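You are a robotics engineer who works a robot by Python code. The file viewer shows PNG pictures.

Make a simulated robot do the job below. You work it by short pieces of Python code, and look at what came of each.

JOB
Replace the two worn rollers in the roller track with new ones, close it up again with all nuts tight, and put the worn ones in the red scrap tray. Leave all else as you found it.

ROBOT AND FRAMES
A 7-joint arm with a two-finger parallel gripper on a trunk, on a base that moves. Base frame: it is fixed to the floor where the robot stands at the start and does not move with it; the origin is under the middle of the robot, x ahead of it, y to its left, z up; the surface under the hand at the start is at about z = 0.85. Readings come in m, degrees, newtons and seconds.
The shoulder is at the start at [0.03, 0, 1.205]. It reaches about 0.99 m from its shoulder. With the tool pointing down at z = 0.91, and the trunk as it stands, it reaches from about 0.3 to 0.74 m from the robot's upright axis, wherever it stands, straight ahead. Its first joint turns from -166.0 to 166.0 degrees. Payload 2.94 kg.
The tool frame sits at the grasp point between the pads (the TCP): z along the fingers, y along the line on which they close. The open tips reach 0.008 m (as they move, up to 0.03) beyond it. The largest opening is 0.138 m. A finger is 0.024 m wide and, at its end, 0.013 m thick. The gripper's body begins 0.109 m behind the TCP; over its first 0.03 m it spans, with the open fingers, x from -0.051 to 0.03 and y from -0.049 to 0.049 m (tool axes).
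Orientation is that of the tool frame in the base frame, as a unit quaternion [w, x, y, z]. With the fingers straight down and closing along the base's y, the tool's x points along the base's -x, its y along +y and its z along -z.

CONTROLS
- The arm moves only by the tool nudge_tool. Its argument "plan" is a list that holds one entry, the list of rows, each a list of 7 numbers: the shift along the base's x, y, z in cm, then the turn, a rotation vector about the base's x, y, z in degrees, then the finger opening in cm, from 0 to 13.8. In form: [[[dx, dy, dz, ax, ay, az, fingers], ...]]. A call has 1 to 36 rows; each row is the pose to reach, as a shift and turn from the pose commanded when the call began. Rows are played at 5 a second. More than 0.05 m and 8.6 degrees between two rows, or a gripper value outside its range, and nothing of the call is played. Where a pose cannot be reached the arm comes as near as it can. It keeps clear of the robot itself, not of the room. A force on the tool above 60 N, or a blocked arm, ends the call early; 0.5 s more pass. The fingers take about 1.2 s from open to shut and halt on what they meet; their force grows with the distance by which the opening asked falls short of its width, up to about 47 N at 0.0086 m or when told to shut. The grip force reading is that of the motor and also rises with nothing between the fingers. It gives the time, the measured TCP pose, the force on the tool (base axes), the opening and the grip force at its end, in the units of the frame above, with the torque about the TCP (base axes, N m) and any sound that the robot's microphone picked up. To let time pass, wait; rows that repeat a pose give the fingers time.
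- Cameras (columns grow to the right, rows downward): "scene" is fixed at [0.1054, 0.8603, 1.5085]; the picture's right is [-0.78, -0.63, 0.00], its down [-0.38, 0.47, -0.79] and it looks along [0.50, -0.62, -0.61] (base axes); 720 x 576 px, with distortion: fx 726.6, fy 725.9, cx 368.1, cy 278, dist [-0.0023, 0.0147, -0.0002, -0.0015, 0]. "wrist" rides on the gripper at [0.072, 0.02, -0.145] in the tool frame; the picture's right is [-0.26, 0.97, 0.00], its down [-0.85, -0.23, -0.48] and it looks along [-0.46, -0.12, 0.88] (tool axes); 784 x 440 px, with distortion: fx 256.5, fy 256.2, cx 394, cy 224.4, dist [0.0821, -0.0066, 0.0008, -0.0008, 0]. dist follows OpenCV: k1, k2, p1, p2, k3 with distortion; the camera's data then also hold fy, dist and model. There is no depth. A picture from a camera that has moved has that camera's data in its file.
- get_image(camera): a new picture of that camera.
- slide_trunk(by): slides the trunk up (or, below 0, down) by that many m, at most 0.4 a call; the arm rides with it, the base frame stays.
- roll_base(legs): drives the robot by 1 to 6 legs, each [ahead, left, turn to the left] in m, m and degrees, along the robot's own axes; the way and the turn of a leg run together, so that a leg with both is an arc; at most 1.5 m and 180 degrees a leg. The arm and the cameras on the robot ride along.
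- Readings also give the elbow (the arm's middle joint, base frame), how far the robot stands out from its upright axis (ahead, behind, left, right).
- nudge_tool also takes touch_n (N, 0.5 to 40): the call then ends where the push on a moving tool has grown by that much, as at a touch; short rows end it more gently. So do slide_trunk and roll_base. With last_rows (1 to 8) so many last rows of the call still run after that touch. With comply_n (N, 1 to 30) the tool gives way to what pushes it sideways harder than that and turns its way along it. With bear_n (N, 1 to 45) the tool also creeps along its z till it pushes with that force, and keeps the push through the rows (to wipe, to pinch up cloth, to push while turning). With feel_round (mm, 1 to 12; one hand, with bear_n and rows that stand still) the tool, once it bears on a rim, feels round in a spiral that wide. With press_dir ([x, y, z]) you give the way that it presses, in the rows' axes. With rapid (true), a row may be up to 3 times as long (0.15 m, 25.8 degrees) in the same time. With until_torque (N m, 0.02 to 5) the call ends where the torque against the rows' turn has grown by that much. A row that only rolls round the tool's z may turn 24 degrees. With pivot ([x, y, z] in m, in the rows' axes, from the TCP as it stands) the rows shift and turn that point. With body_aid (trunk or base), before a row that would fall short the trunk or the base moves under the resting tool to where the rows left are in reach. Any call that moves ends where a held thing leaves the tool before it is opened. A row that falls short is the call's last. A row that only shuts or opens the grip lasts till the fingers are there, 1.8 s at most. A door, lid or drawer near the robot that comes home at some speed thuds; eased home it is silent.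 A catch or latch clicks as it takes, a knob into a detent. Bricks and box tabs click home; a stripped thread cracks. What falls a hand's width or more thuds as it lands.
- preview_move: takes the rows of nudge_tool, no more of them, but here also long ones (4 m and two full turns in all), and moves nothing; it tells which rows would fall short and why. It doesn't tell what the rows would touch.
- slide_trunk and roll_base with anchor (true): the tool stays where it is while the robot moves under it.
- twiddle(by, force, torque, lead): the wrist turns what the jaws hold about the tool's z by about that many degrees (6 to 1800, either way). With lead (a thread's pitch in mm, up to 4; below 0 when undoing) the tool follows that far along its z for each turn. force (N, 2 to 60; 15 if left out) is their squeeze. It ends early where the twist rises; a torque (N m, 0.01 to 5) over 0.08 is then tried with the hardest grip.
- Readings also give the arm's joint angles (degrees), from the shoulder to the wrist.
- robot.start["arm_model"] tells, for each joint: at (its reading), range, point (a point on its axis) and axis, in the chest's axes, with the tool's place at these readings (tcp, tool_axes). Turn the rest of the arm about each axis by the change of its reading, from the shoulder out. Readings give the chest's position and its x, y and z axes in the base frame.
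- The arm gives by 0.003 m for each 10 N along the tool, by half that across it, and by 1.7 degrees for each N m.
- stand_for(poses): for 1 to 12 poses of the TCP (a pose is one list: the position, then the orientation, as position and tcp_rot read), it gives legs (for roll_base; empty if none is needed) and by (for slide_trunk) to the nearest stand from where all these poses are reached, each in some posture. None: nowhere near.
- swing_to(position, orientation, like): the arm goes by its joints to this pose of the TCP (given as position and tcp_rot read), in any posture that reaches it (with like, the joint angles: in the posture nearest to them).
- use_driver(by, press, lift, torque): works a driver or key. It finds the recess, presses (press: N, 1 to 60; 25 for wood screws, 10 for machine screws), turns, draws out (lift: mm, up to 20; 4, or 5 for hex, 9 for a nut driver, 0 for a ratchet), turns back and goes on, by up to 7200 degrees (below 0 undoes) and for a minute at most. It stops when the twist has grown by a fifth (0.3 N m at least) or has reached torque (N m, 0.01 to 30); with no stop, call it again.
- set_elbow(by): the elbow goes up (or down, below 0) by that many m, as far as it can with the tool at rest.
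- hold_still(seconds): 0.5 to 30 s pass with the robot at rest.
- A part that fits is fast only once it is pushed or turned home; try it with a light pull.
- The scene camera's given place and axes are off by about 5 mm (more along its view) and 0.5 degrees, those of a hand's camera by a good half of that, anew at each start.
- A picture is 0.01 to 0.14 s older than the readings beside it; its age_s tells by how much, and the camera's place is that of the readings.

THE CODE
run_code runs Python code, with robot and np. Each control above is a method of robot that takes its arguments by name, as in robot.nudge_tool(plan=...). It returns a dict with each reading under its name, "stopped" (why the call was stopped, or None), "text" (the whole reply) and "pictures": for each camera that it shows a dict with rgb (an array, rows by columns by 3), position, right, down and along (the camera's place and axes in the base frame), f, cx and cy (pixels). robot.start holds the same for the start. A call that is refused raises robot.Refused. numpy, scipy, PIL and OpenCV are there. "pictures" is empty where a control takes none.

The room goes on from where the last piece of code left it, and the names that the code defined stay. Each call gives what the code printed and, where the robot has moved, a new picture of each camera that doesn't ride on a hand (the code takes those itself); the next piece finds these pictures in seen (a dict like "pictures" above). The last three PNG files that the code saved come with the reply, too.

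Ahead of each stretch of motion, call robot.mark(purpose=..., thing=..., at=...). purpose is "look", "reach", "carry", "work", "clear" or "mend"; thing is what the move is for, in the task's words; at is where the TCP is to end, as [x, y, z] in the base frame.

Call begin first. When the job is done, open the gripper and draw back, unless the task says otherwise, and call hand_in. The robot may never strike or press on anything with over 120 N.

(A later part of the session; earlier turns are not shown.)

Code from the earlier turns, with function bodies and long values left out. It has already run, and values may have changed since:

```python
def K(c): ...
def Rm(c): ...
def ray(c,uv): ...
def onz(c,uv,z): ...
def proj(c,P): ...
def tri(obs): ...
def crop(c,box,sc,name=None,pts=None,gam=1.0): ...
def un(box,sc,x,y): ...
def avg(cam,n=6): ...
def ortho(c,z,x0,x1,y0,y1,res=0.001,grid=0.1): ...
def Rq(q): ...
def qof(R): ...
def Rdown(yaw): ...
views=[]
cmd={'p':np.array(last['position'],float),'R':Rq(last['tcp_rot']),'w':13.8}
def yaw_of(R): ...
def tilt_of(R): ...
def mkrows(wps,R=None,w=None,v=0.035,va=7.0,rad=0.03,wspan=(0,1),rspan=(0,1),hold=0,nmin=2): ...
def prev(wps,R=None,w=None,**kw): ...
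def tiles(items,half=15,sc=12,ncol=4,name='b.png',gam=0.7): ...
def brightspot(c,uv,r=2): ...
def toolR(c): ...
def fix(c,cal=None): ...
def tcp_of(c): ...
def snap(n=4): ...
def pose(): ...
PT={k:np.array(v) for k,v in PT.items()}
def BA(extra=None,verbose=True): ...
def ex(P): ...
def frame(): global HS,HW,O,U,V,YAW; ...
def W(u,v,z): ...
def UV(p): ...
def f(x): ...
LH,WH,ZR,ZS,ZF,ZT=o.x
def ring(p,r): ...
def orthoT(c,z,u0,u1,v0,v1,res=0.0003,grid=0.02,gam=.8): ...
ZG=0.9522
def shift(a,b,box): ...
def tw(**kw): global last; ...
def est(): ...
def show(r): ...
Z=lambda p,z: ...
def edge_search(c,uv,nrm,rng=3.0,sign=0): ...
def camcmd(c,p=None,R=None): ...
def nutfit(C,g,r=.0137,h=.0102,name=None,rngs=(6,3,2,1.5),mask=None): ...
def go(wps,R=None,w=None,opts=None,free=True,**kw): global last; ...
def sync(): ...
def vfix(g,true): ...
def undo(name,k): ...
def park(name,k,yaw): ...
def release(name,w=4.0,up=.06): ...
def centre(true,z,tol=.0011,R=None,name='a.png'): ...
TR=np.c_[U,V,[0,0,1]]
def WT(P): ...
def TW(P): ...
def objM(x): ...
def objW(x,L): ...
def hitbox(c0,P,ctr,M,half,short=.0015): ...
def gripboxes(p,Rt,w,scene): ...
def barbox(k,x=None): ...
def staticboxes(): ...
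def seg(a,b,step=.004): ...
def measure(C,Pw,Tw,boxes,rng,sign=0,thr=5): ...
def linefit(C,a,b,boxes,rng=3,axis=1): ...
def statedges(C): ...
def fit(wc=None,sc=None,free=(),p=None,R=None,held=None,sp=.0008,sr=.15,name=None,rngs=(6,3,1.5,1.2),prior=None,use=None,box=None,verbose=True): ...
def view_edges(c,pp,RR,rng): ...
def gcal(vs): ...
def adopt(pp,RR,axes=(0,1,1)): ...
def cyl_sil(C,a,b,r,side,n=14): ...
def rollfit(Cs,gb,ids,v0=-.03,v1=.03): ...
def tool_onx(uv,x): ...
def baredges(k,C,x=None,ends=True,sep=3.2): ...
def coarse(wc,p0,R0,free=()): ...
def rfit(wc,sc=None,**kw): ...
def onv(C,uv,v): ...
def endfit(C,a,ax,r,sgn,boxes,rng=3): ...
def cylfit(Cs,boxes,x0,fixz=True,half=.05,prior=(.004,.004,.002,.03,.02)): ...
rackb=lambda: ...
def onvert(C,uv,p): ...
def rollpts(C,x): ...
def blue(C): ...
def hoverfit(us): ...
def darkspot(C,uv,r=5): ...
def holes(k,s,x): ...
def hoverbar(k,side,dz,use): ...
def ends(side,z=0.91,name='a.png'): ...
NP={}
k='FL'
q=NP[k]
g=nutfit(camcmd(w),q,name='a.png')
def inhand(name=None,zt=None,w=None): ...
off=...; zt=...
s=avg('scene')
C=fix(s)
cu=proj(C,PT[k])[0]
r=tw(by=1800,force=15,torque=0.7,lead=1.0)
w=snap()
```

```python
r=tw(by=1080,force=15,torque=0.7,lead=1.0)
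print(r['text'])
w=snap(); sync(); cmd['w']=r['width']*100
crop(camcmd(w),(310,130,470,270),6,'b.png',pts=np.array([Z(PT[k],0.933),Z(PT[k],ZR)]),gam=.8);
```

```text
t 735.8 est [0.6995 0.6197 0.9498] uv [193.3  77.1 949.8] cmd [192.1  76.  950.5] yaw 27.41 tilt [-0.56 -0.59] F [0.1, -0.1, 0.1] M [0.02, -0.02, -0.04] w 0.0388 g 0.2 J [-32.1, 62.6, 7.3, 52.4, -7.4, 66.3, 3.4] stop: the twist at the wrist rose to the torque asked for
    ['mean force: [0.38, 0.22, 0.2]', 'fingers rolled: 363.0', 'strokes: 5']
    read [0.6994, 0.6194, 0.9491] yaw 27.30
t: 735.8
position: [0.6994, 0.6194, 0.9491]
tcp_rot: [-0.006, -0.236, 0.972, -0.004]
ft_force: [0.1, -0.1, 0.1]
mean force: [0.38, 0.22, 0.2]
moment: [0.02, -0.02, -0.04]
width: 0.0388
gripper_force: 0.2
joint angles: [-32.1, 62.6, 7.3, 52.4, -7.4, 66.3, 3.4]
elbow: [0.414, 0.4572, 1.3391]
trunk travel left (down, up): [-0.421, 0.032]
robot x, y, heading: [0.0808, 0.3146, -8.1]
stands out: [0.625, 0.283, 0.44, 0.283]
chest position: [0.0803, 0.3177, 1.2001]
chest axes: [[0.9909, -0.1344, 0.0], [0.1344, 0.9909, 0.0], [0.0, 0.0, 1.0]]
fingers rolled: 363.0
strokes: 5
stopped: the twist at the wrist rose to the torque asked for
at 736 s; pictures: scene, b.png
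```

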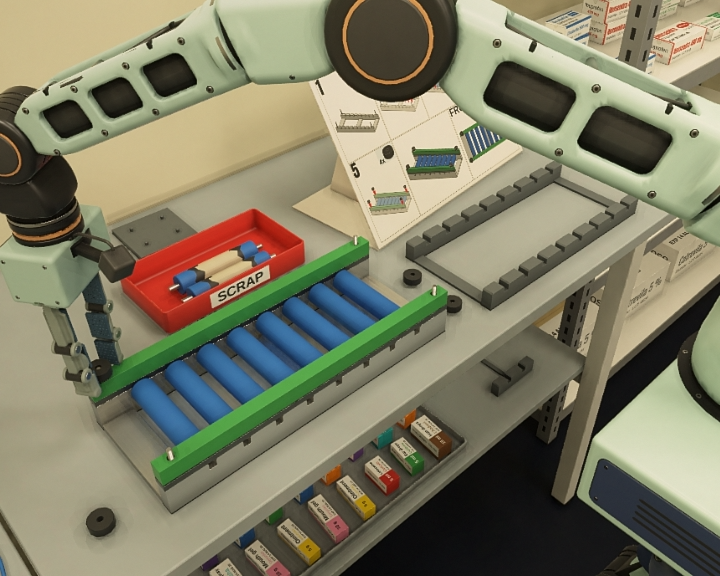

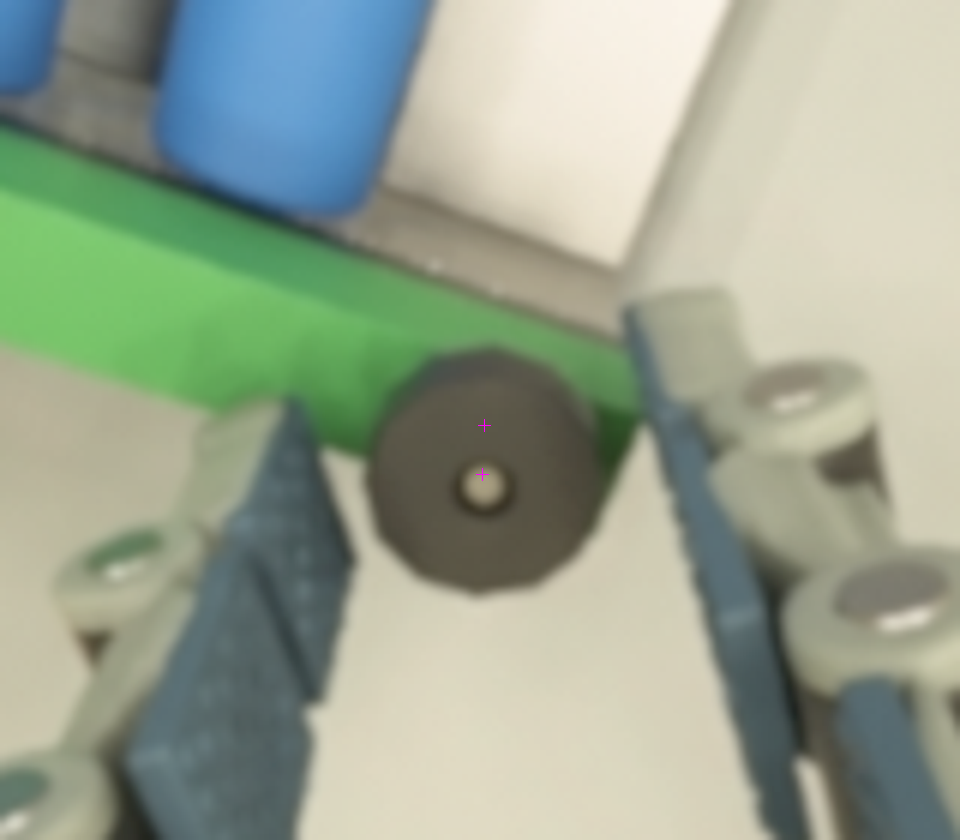

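```python
NAME={'FL':'far-left nut','NL':'near-left nut','NR':'near-right nut','FR':'far-right nut'}
def fetch(k,yaw,via=()):
    q=NP[k]
    robot.mark(purpose='reach',thing=NAME[k],at=Z(q,0.882).tolist())
    r=go([Z(cmd['p'],0.982)]+list(via)+[Z(q,0.982),Z(q,0.901)],Rdown(yaw),w=4.0,rspan=(.12,.8),rad=.02,hold=1,va=8.3)
    if r['stopped']: return None
    w=snap(); g=nutfit(camcmd(w),q,name='a.png'); e=TR.T@(g[0]-cmd['p']); print(g[1:], 'nut - hand (uv mm)',np.round(e*1000,2))
    vfix(g[0],q); return g if g[2]>50 and g[3]<.3 and np.linalg.norm(e[:2])<.004 else None
def bring(k,yaw=None):
    global zt,off
    q=NP[k]
    r=go([Z(cmd['p']+0.7*(q-cmd['p']),0.8825)],v=.008,opts=dict(touch_n=4),free=False)
    if r['stopped']: return False
    r=go([cmd['p']],w=0,nmin=2); zt=est()[0][2]-0.8648
    off=inhand('a.png',zt); R=cmd['R'] if yaw is None else Rdown(yaw)
    tgt=Z(PT[k],0.933+0.016+zt+0.023)-Z(R.apply(off),0)
    robot.mark(purpose='carry',thing=NAME[k],at=Z(tgt,ZG+.004).tolist())
    go([Z(cmd['p'],0.995),Z(tgt,0.995),tgt],R,rad=.02,v=.03,hold=1,rspan=(.15,.85))
    look(k); return True
def look(k):
    w=snap(); s=avg('scene')
    crop(camcmd(w),(350,150,430,230),12,'b.png',pts=np.array([Z(PT[k],0.933),Z(PT[k],ZR)]),gam=.8)
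    C=fix(s); cu=proj(C,PT[k])[0]; crop(C,(int(cu[0])-50,int(cu[1])-60,int(cu[0])+50,int(cu[1])+30),9,'c.png',pts=np.array([Z(PT[k],z) for z in (ZR,0.933)]),gam=.8)
k='NL'
g=fetch(k,YAW+100)
if g is not None: bring(k)
```

```text
t 739.0 est [0.5828 0.7135 0.9019] uv [269.7 -51.8 901.9] cmd [269.9 -51.6 901.5] yaw 91.96 tilt [ 0.16 -0.29] F [-0.8, 0.0, 0.7] M [-0.02, -0.01, 0.01] w 0.0397 g 0.1 J [-37.4, 59.4, 19.1, 70.6, -20.8, 53.5, -39.5] stop: None
(np.float64(-0.01), 74, 0.15) nut - hand (uv mm) [  1.56   1.46 -36.65]
vision shift mm [1.51 1.2 ]
t 740.3 est [0.5831 0.7134 0.8829] uv [269.6 -51.5 882.9] cmd [269.6 -51.9 882.5] yaw 91.95 tilt [ 0.1  -0.28] F [-0.4, -0.4, 0.5] M [0.01, -0.01, 0.02] w 0.0397 g 0.0 J [-37.7, 61.4, 18.6, 69.8, -21.2, 52.1, -39.4] stop: None
t 741.3 est [0.5832 0.7133 0.8828] uv [269.5 -51.3 882.8] cmd [269.6 -51.9 882.5] yaw 91.94 tilt [ 0.11 -0.28] F [-0.3, -0.2, 0.8] M [0.01, -0.04, 0.02] w 0.0271 g 44.9 J [-37.7, 61.4, 18.6, 69.8, -21.2, 52.1, -39.4] stop: None
    ['mean force: [-0.32, 0.19, 0.08]']
in hand (tool mm) rim [-0.76 -0.18 18.  ] (np.float64(0.07), 40, 0.15) hole [-0.64 -0.15 18.  ]
t 743.5 est [0.5493 0.6404 0.9902] uv [192.6 -74.6 990.2] cmd [191.7 -75.8 990.1] yaw 92.11 tilt [ 0.11 -0.3 ] F [1.0, 0.0, -0.2] M [0.01, 0.03, 0.0] w 0.0271 g 45.1 J [-29.7, 41.3, 21.4, 89.9, -18.1, 52.3, -42.3] stop: None
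at 743 s; pictures: scene, a.png, b.png, c.png
```

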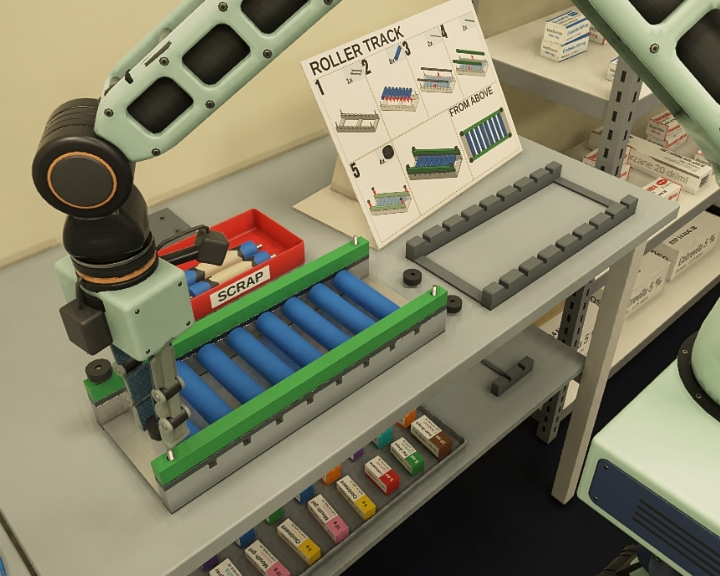

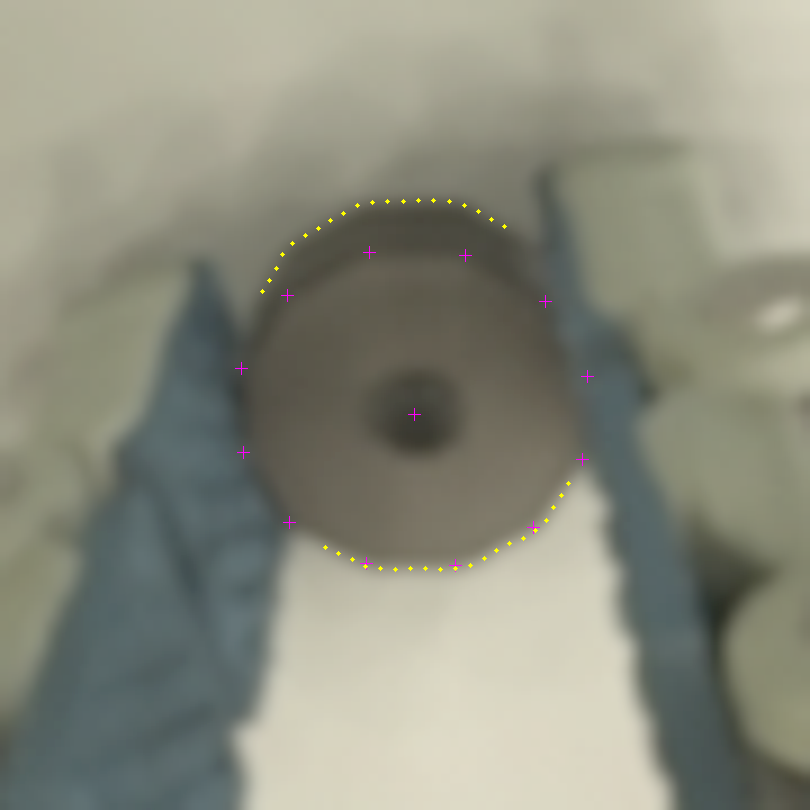

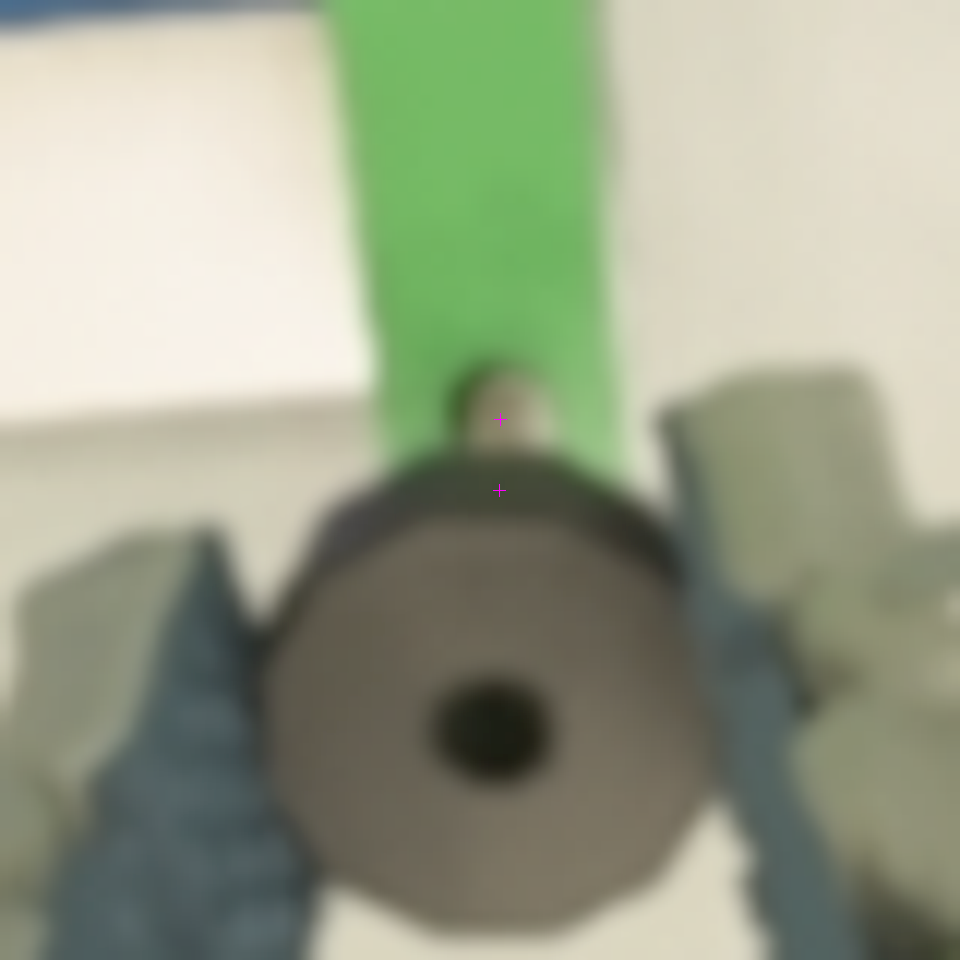

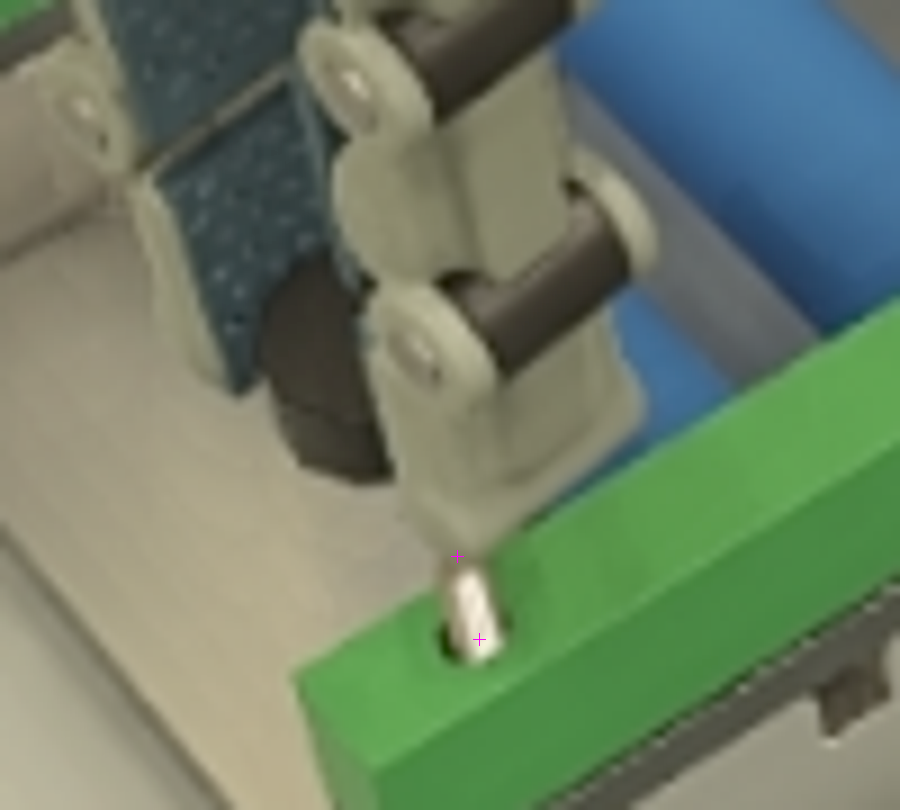

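```python
p=cmd['p']+TR@np.array([-0.0007,-0.0007,-0.008])
r=go([p,Z(p,0.954)],v=.005,rad=.002,opts=dict(touch_n=4),free=False)
look(k)
```

```text
t 746.0 est [0.5478 0.6401 0.956 ] uv [192.1 -76.  956. ] cmd [192.1 -76.  956. ] yaw 92.08 tilt [ 0.07 -0.26] F [-0.2, 0.2, 0.1] M [0.05, 0.04, -0.02] w 0.0268 g 43.7 J [-30.3, 44.3, 20.4, 90.9, -19.3, 48.4, -41.4] stop: stopped in row 10: the force on the tool changed by as much as was asked; the commanded pose now lies on the row's line, as far along as the tool got
    ["stopped in row 10: the force on the tool changed by as much as was asked; the commanded pose now lies on the row's line, as far along as the tool got"]
at 746 s; pictures: scene, b.png, c.png
```

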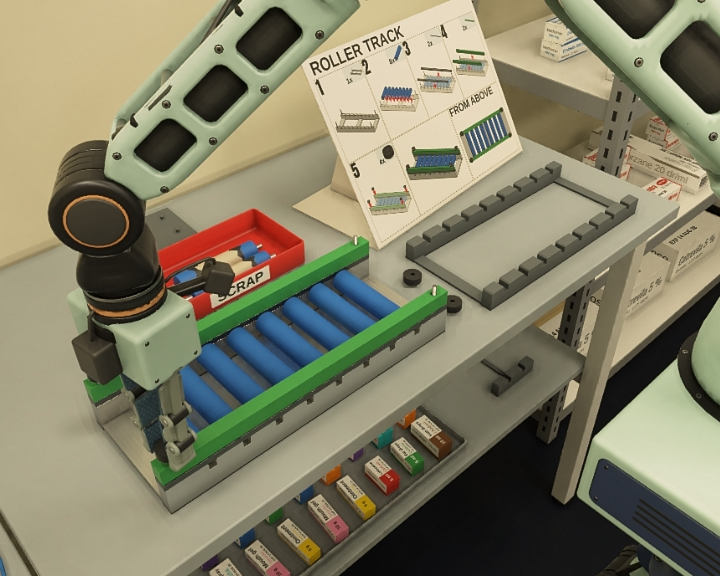

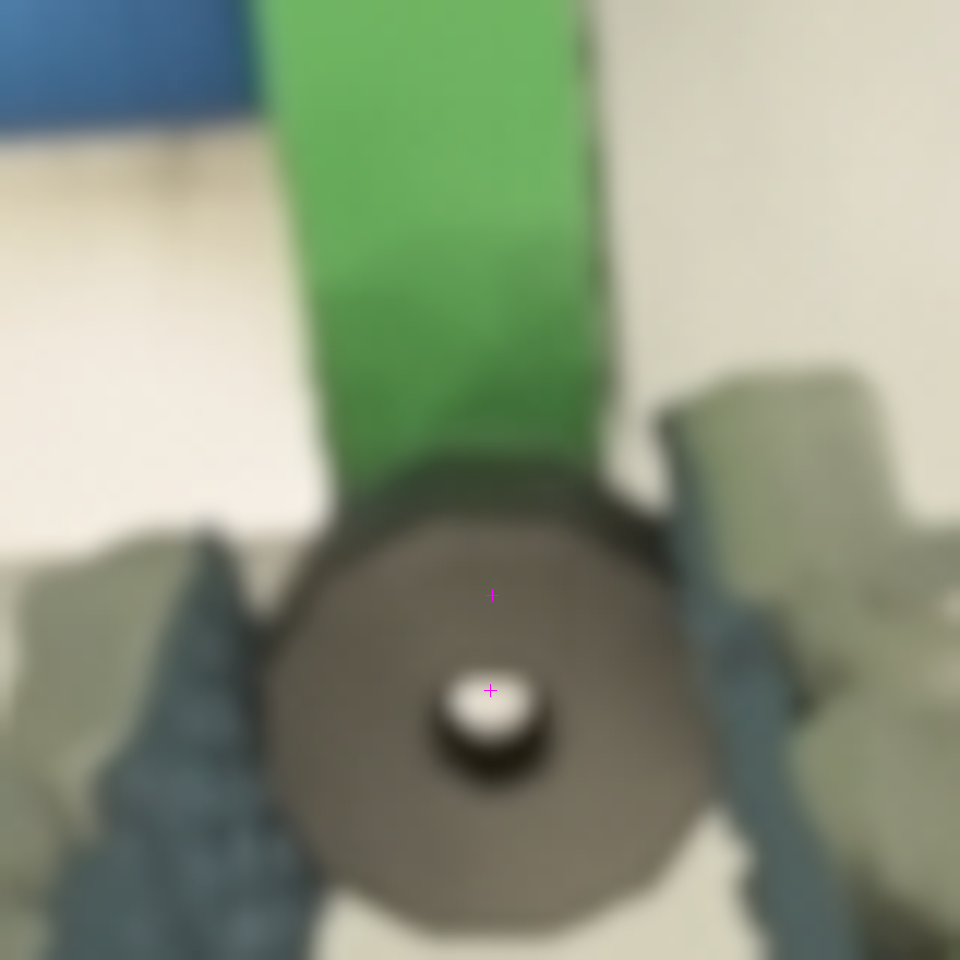

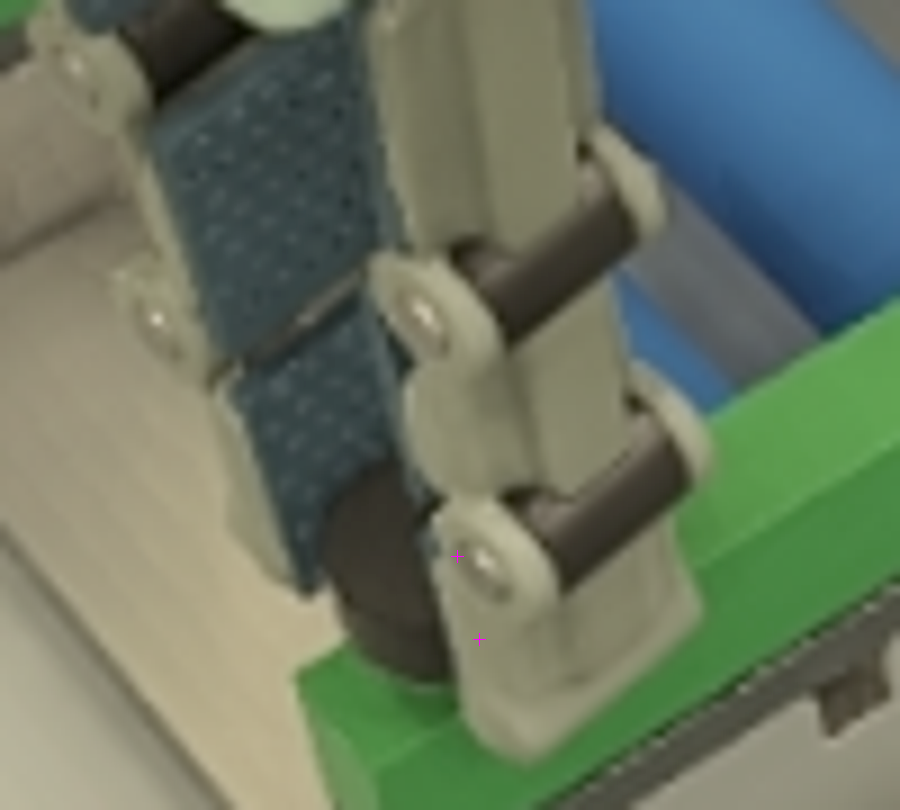

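```python
def tighten(k):
    robot.mark(purpose='work',thing=NAME[k],at=Z(PT[k],ZG-.002).tolist())
    r=tw(by=1800,force=15,torque=0.7,lead=1.0)
    if not r['stopped'] and r['position'][2]>0.9485: r=tw(by=1080,force=15,torque=0.7,lead=1.0)
    sync(); cmd['w']=r['width']*100; look(k); return r
r=tighten(k)
```

```text
t 814.6 est [0.5482 0.6412 0.9517] uv [193.2 -75.8 951.7] cmd [192.1 -76.  956. ] yaw -158.77 tilt [0.03 0.15] F [0.3, -0.1, 0.7] M [-0.02, -0.02, -0.01] w 0.0396 g 0.0 J [-68.8, 48.7, -35.9, 90.9, 34.3, 51.6, 171.5] stop: None
    ['mean force: [0.3, 0.32, 0.13]', 'fingers rolled: 1330.0', 'strokes: 8']
    read [0.5485, 0.6402, 0.9509] yaw -158.80
t 836.5 est [0.5492 0.64   0.9511] uv [192.2 -74.6 951.1] cmd [192.1 -76.  956. ] yaw -98.73 tilt [-0.05  0.44] F [-0.3, 0.1, 0.1] M [0.0, 0.03, 0.01] w 0.0385 g 0.2 J [-59.3, 44.9, -21.5, 91.2, 21.0, 47.8, 120.2] stop: the twist at the wrist rose to the torque asked for
    ['mean force: [-0.29, 0.12, -0.11]', 'fingers rolled: 148.0', 'strokes: 3']
    read [0.5489, 0.6397, 0.9506] yaw -98.67
at 837 s; pictures: scene, b.png, c.png
```

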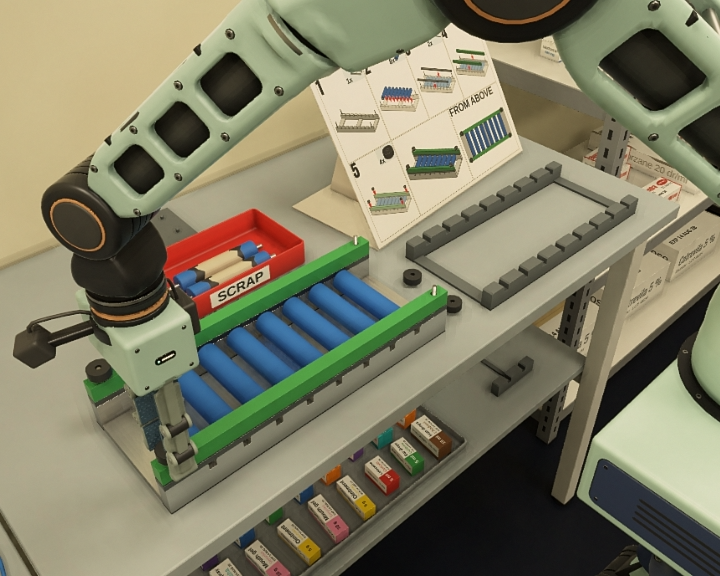

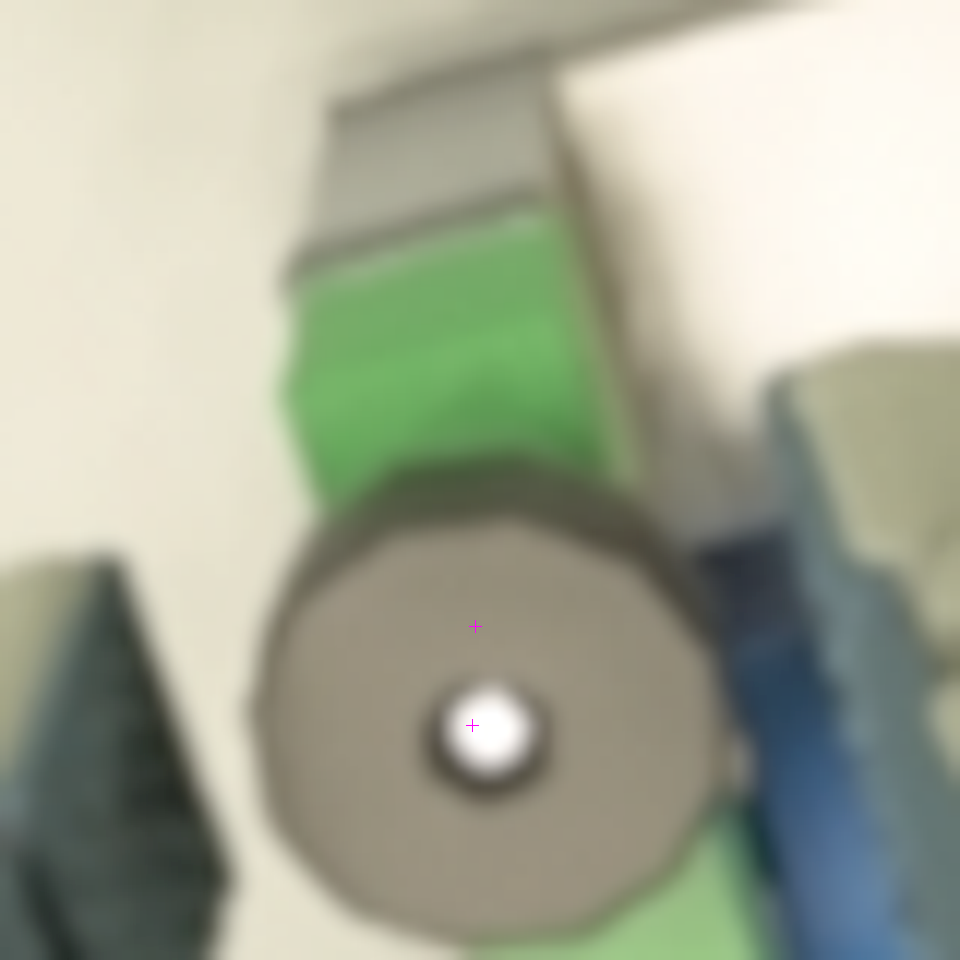

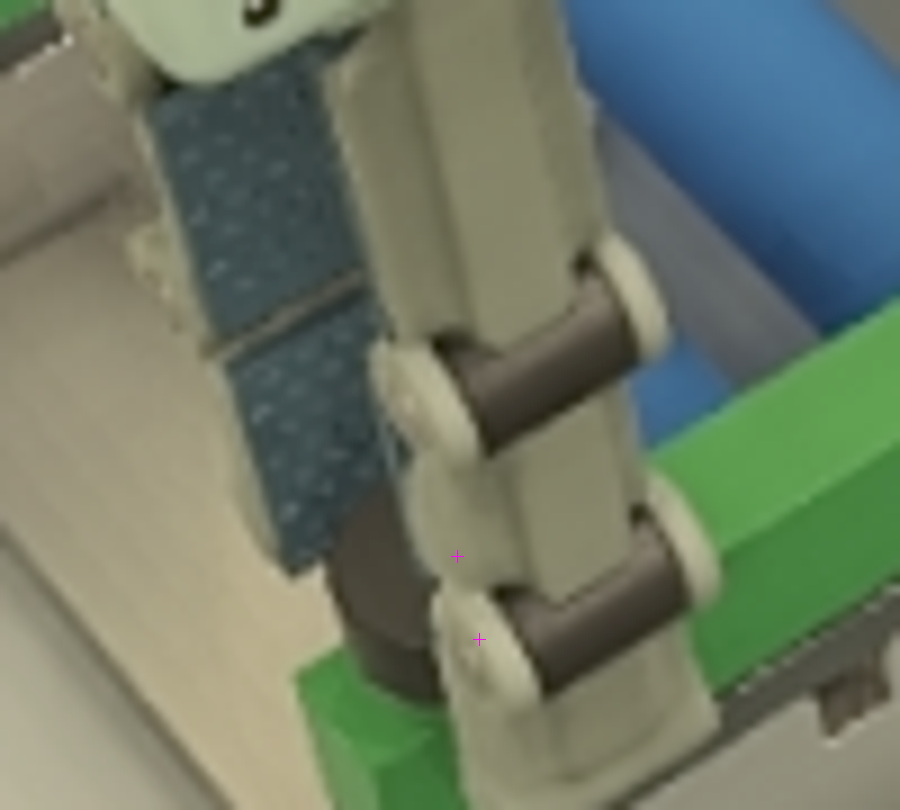

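```python
k='NR'
q=NP[k]
rows,_,_,_=mkrows([Z(cmd['p'],0.982),Z(q,0.982),Z(q,0.901)],Rdown(80.0),4.0,rspan=(.06,.88),rad=.02,hold=1,va=8.3)
print(len(rows),rows[-1]); pv=robot.preview_move(plan=[rows]); print(pv['text'])
```

```text
30 [-4.868787151478826, -43.938400273551196, -5.011579729372439, 0.07543652920693056, -0.6914941516485336, 178.7288422613543, 4.0]
every row is in reach
at 837 s; pictures: scene
```

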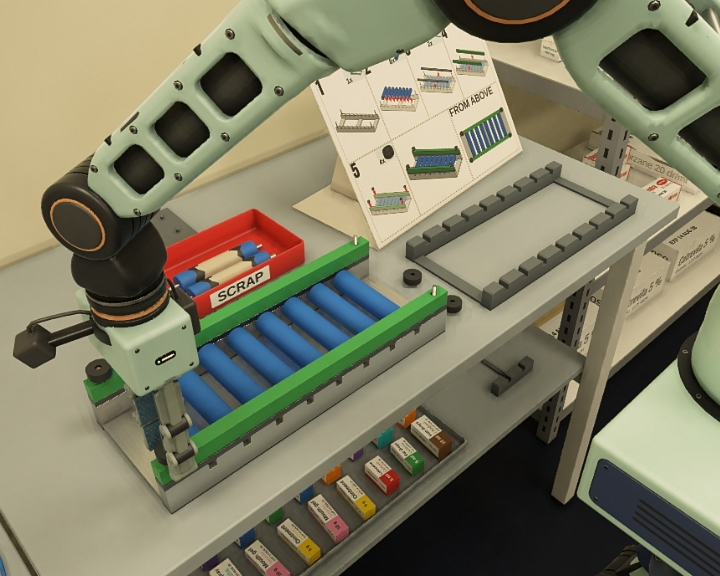

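```python
def fetch(k,yaw,rspan=(.12,.8)):
    q=NP[k]
    robot.mark(purpose='reach',thing=NAME[k],at=Z(q,0.882).tolist())
    r=go([Z(cmd['p'],0.984),Z(q,0.984),Z(q,0.901)],Rdown(yaw),w=4.0,rspan=rspan,rad=.02,hold=1,va=8.3)
    if r['stopped']: return None
    w=snap(); g=nutfit(camcmd(w),q,name='a.png'); e=TR.T@(g[0]-cmd['p']); print(g[1:], 'nut - hand (uv mm)',np.round(e*1000,2))
    vfix(g[0],q); return g if g[2]>50 and g[3]<.3 and np.linalg.norm(e[:2])<.004 else None
g=fetch(k,80.0,rspan=(.06,.86))
if g is not None: bring(k,YAW+100)
```

```text
t 842.9 est [0.4995 0.2011 0.8996] uv [-249.3  -62.   899.6] cmd [-249.5  -61.4  900.3] yaw 80.19 tilt [0.13 0.17] F [-0.9, -0.1, 0.6] M [0.0, 0.0, 0.0] w 0.0394 g 0.0 J [17.6, 35.0, 10.6, 121.7, -14.6, 24.3, -83.5] stop: None
(np.float64(0.17), 74, 0.18) nut - hand (uv mm) [  1.3    1.45 -35.52]
vision shift mm [1.1  1.35]
t 844.1 est [0.5016 0.2009 0.8825] uv [-249.2  -59.8  882.5] cmd [-250.1  -61.3  882.5] yaw 80.11 tilt [0.16 0.03] F [0.3, -0.5, -0.1] M [-0.02, 0.03, 0.0] w 0.0394 g 0.0 J [16.6, 37.7, 9.6, 121.0, -15.4, 22.3, -82.6] stop: None
t 845.0 est [0.5017 0.2009 0.8826] uv [-249.3  -59.7  882.6] cmd [-250.1  -61.3  882.5] yaw 80.10 tilt [0.17 0.03] F [1.6, 1.0, 0.4] M [0.02, -0.03, 0.0] w 0.0283 g 45.2 J [16.6, 37.7, 9.5, 121.0, -15.3, 22.3, -82.6] stop: None
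    ['mean force: [-0.11, 0.11, 0.19]']
in hand (tool mm) rim [-0.4  -0.2  17.84] (np.float64(0.2), 40, 0.13) hole [-0.39 -0.14 17.84]
t 846.9 est [0.4933 0.2614 0.9902] uv [-190.5  -76.6  990.2] cmd [-192.5  -76.1  990. ] yaw 91.95 tilt [-0.14  0.09] F [0.4, 0.2, 0.3] M [0.03, -0.02, 0.02] w 0.0283 g 45.5 J [18.0, 21.4, 20.4, 124.4, -12.3, 36.2, -88.6] stop: None
at 847 s; pictures: scene, a.png, b.png, c.png
```

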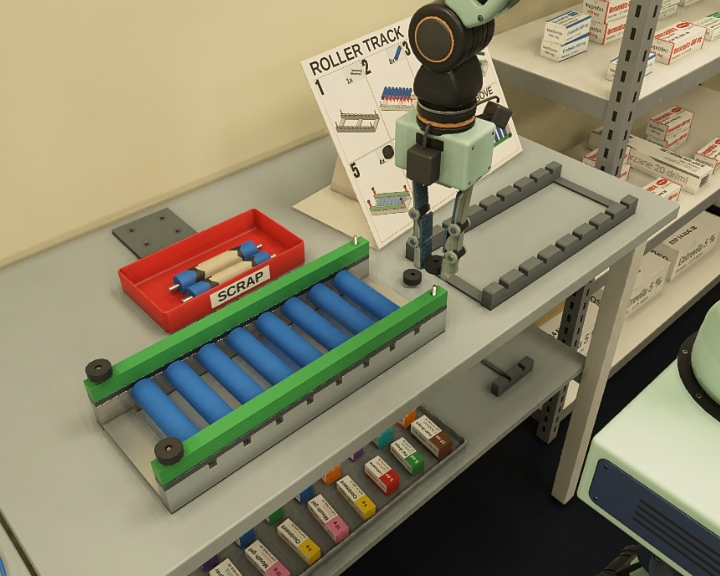

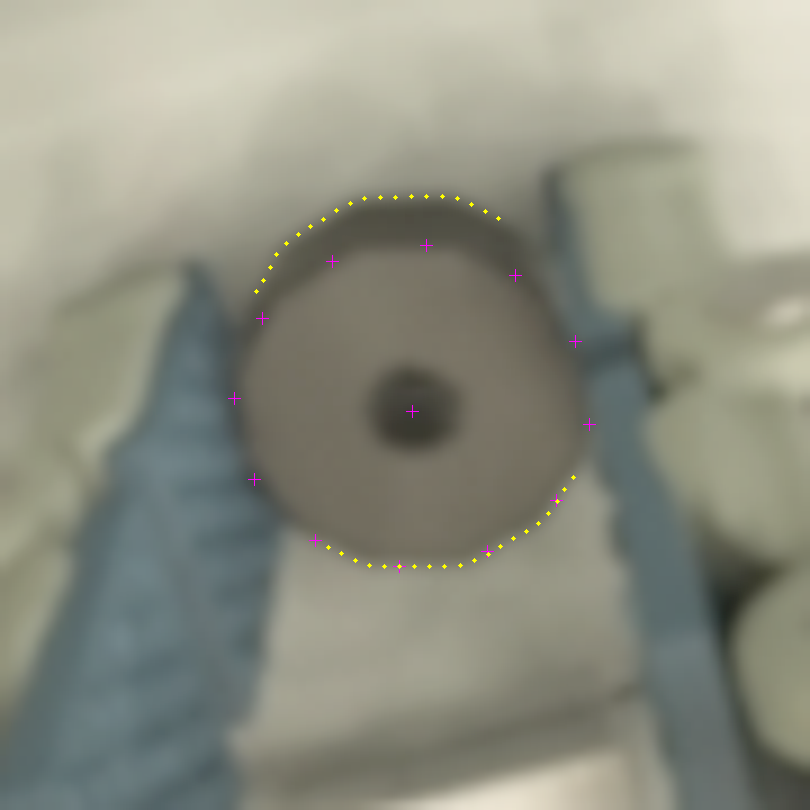

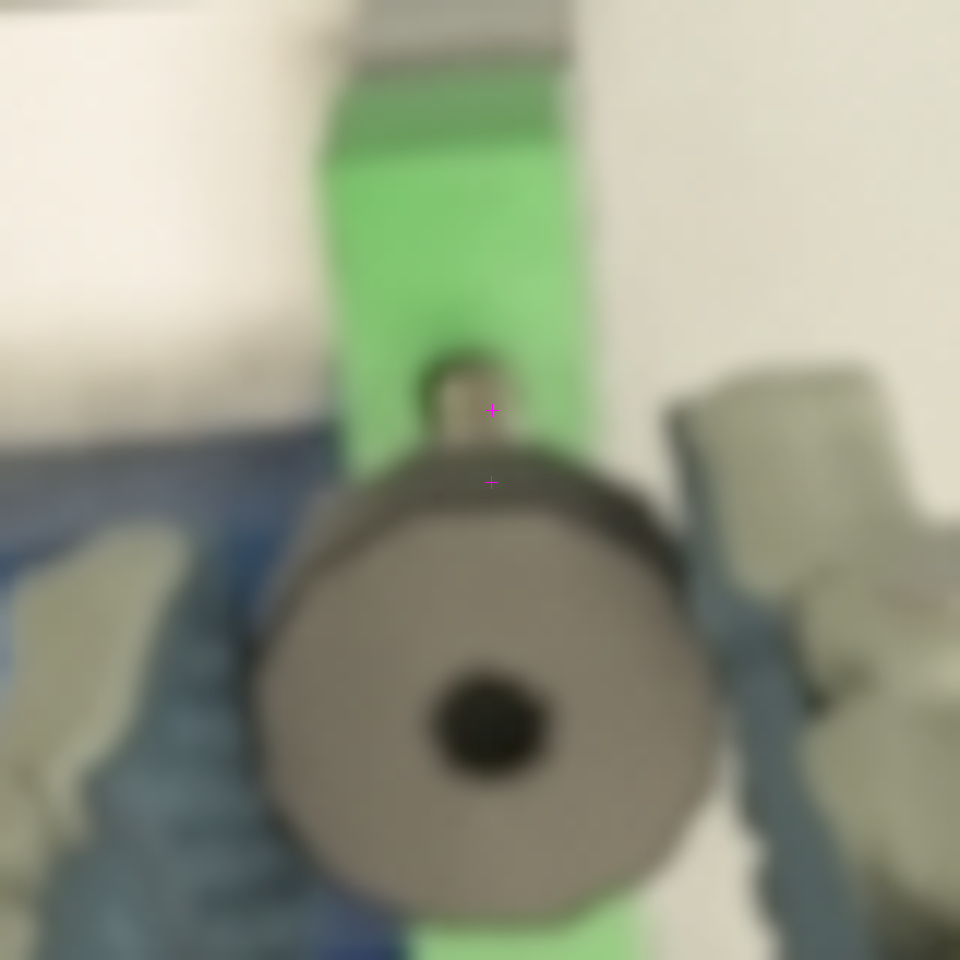

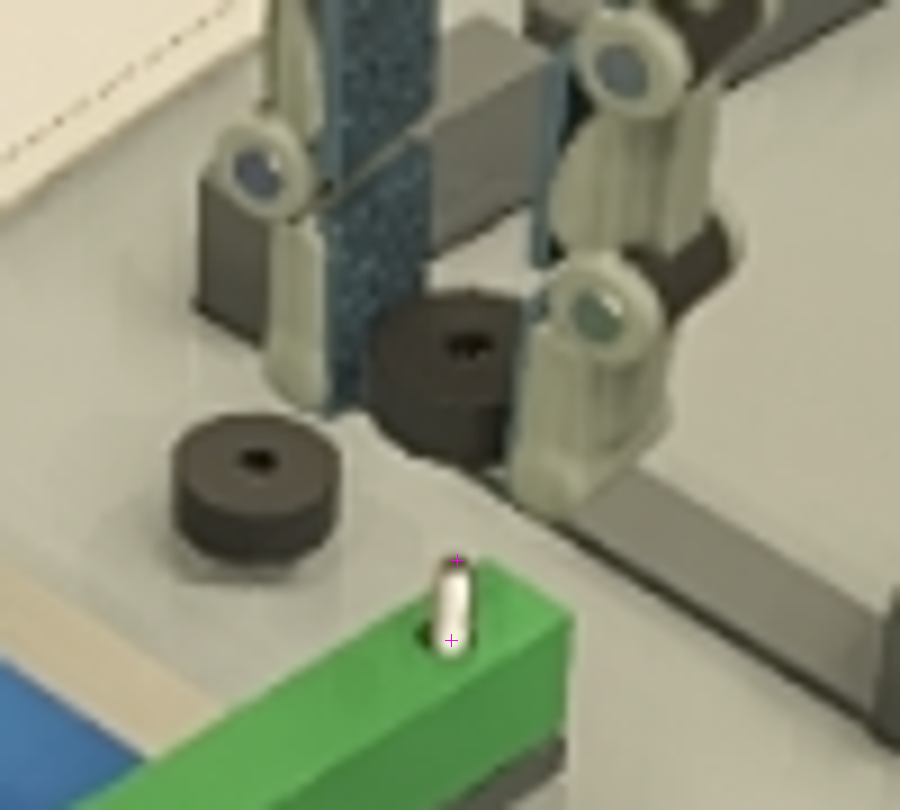

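```python
def studerr(x,y):
    P=onz(camcmd(views[-1]),np.array([350+x/12-.5,150+y/12-.5]),ZR); e=TR.T@Z(P-PT[k],0); print('stud off (uv mm)',np.round(e*1000,2)); return e
e=studerr(478,402)
p=cmd['p']+TR@np.array([-0.0008,0.0007,-0.008])
r=go([p,Z(p,0.954)],v=.005,rad=.002,opts=dict(touch_n=4),free=False)
look(k)
```

```text
stud off (uv mm) [-0.76  1.02  0.  ]
t 849.0 est [0.4947 0.2591 0.9654] uv [-192.6  -74.9  965.4] cmd [-192.6  -74.9  965.4] yaw 91.97 tilt [-0.12  0.12] F [-0.3, -0.1, 0.4] M [0.02, 0.03, -0.06] w 0.0283 g 45.6 J [16.9, 24.7, 18.9, 124.8, -14.4, 32.6, -87.1] stop: stopped in row 8: the force on the tool changed by as much as was asked; the commanded pose now lies on the row's line, as far along as the tool got
    ["stopped in row 8: the force on the tool changed by as much as was asked; the commanded pose now lies on the row's line, as far along as the tool got"]
at 849 s; pictures: scene, b.png, c.png
```

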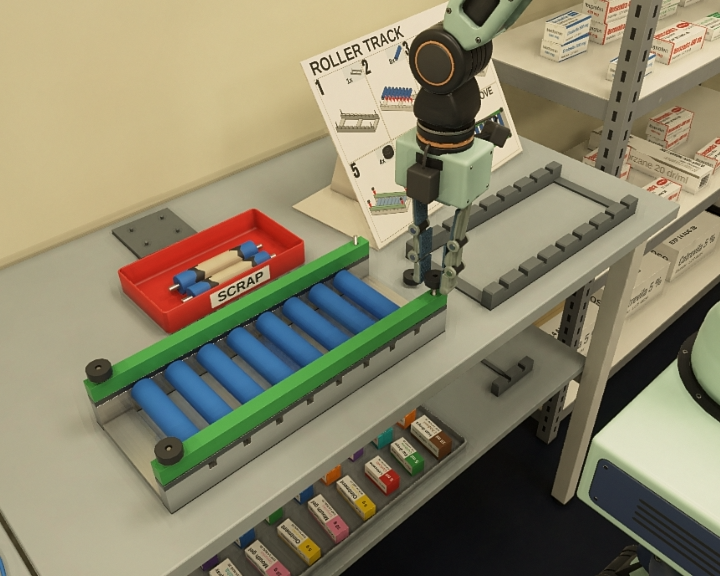

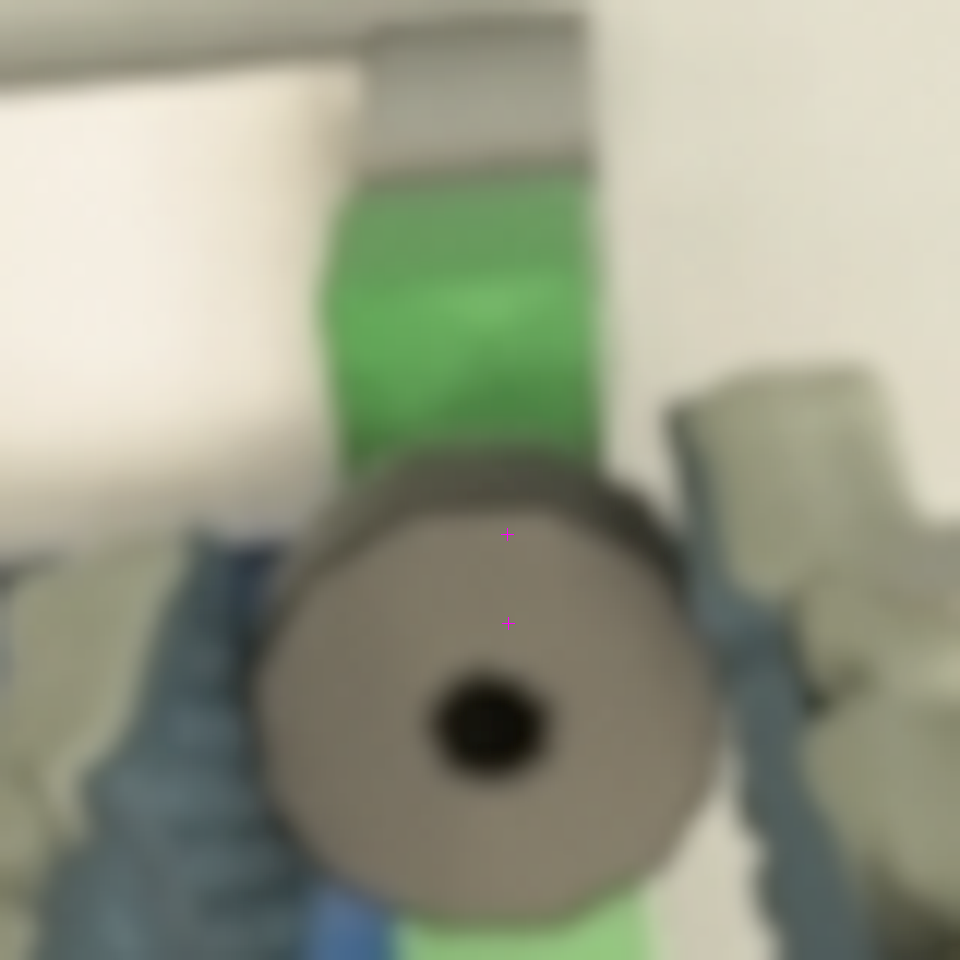

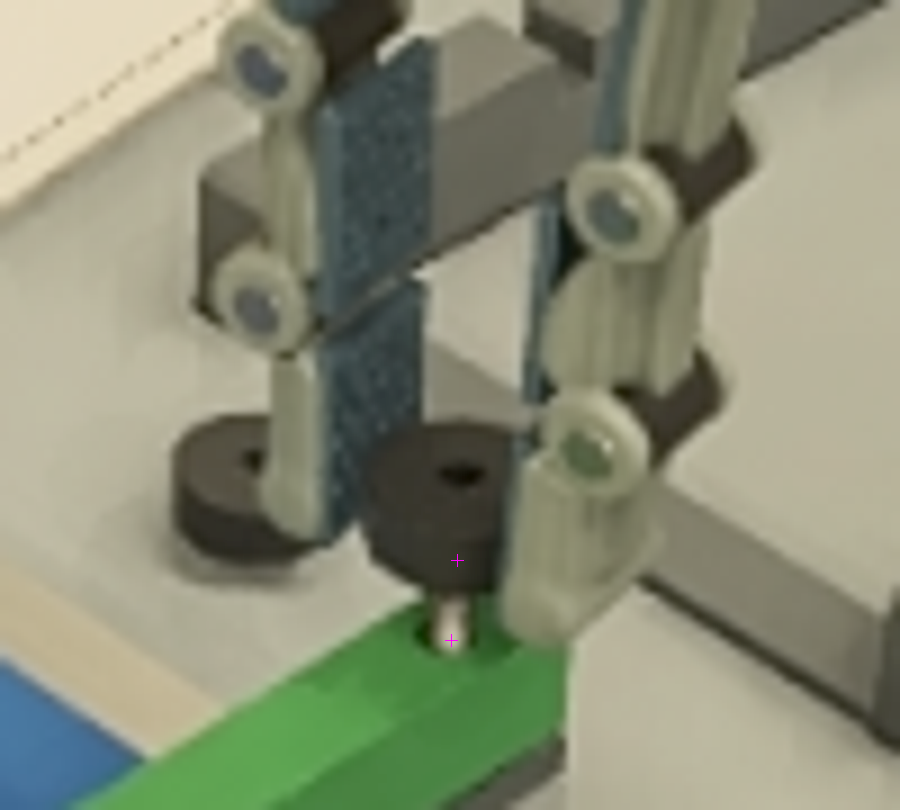

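```python
def railend(wv,p,R,sg,side,name=None):
    C=camcmd(wv,p,R); x=np.array([0.,0.])
    for rng in (3,2,1.5):
        # end edge
        P=np.array([W(sg*0.21+x[0],side*HW+x[1]+dv,ZR) for dv in np.linspace(-.006,.006,9)]); uv=proj(C,P); n=proj(C,P+sg*.001*TR[:,0])-uv; sc=np.linalg.norm(n,axis=1); n/=sc[:,None]
        d,s=edge_search(C,uv,n,rng); x[0]+=sg*np.median(d/sc)*.001
        o=[]
        for e in (1,-1):
            P=np.array([W(sg*(0.21-du)+x[0],side*HW+x[1]+e*.009,ZR) for du in np.linspace(.002,.009,8)]); uv=proj(C,P); n=proj(C,P+e*.001*TR[:,1])-uv; sc=np.linalg.norm(n,axis=1); n/=sc[:,None]
            d,s=edge_search(C,uv,n,rng); o.append(e*np.median(d/sc)*.001)
        x[1]+=np.mean(o)
    return x,np.array(o)
wh,wn=views[-2],views[-1]
ph=W(-0.1925,-0.0761,0.990)
xh,oh=railend(wh,ph,cmd['R'],-1,-1); xn,on=railend(wn,cmd['p'],cmd['R'],-1,-1)
print(xh*1000,oh*1000,xn*1000,on*1000)
stud=np.array([-HS,-HW])+e[:2]+(xn-xh)
nut=UV(cmd['p']+cmd['R'].apply(off))[:2]
print('stud - nut',(stud-nut)*1000, UV(PT[k])*1000)
s=avg('scene',8); C=fix(s); uv=darkspot(C,proj(C,cmd['p']+cmd['R'].apply(off))[0],4); print('scene nut',UV(onz(C,uv,cmd['p'][2]-zt))*1000, UV(onz(C,uv,cmd['p'][2]-zt+.001))*1000)
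```

```text
[-1.2764  1.3543] [ 0.2935 -0.2938] [0.4522 1.7428] [-0.1763  0.1763]
stud - nut [0.772  0.3362] [-192.376   -75.8794  934.4294]
scene nut [-193.0455  -75.0813  947.553 ] [-192.0733  -75.9197  948.553 ]
at 849 s; pictures: none, as the robot has not moved
```

```python
d=TR@np.array([0.0009,0.0001,0])*100
rows=[[float(d[0]*min(1,(i+1)/2)),float(d[1]*min(1,(i+1)/2)),0,0,0,0,0] for i in range(12)]
r=robot.nudge_tool(plan=[rows],bear_n=3); last=r; show(r); sync()
look(k)
```

```text
t 851.7 est [0.4945 0.2601 0.956 ] uv [-191.6  -75.2  956. ] cmd [-192.6  -74.9  965.4] yaw 91.93 tilt [-0.14  0.12] F [-4.8, 0.2, 5.2] M [-0.01, 0.0, -0.01] w 0.0283 g 45.4 J [16.2, 26.1, 18.2, 124.9, -15.2, 31.2, -86.2] stop: None
    ['mean force: [-0.66, -0.06, 0.49]']
at 852 s; pictures: scene, b.png, c.png
```

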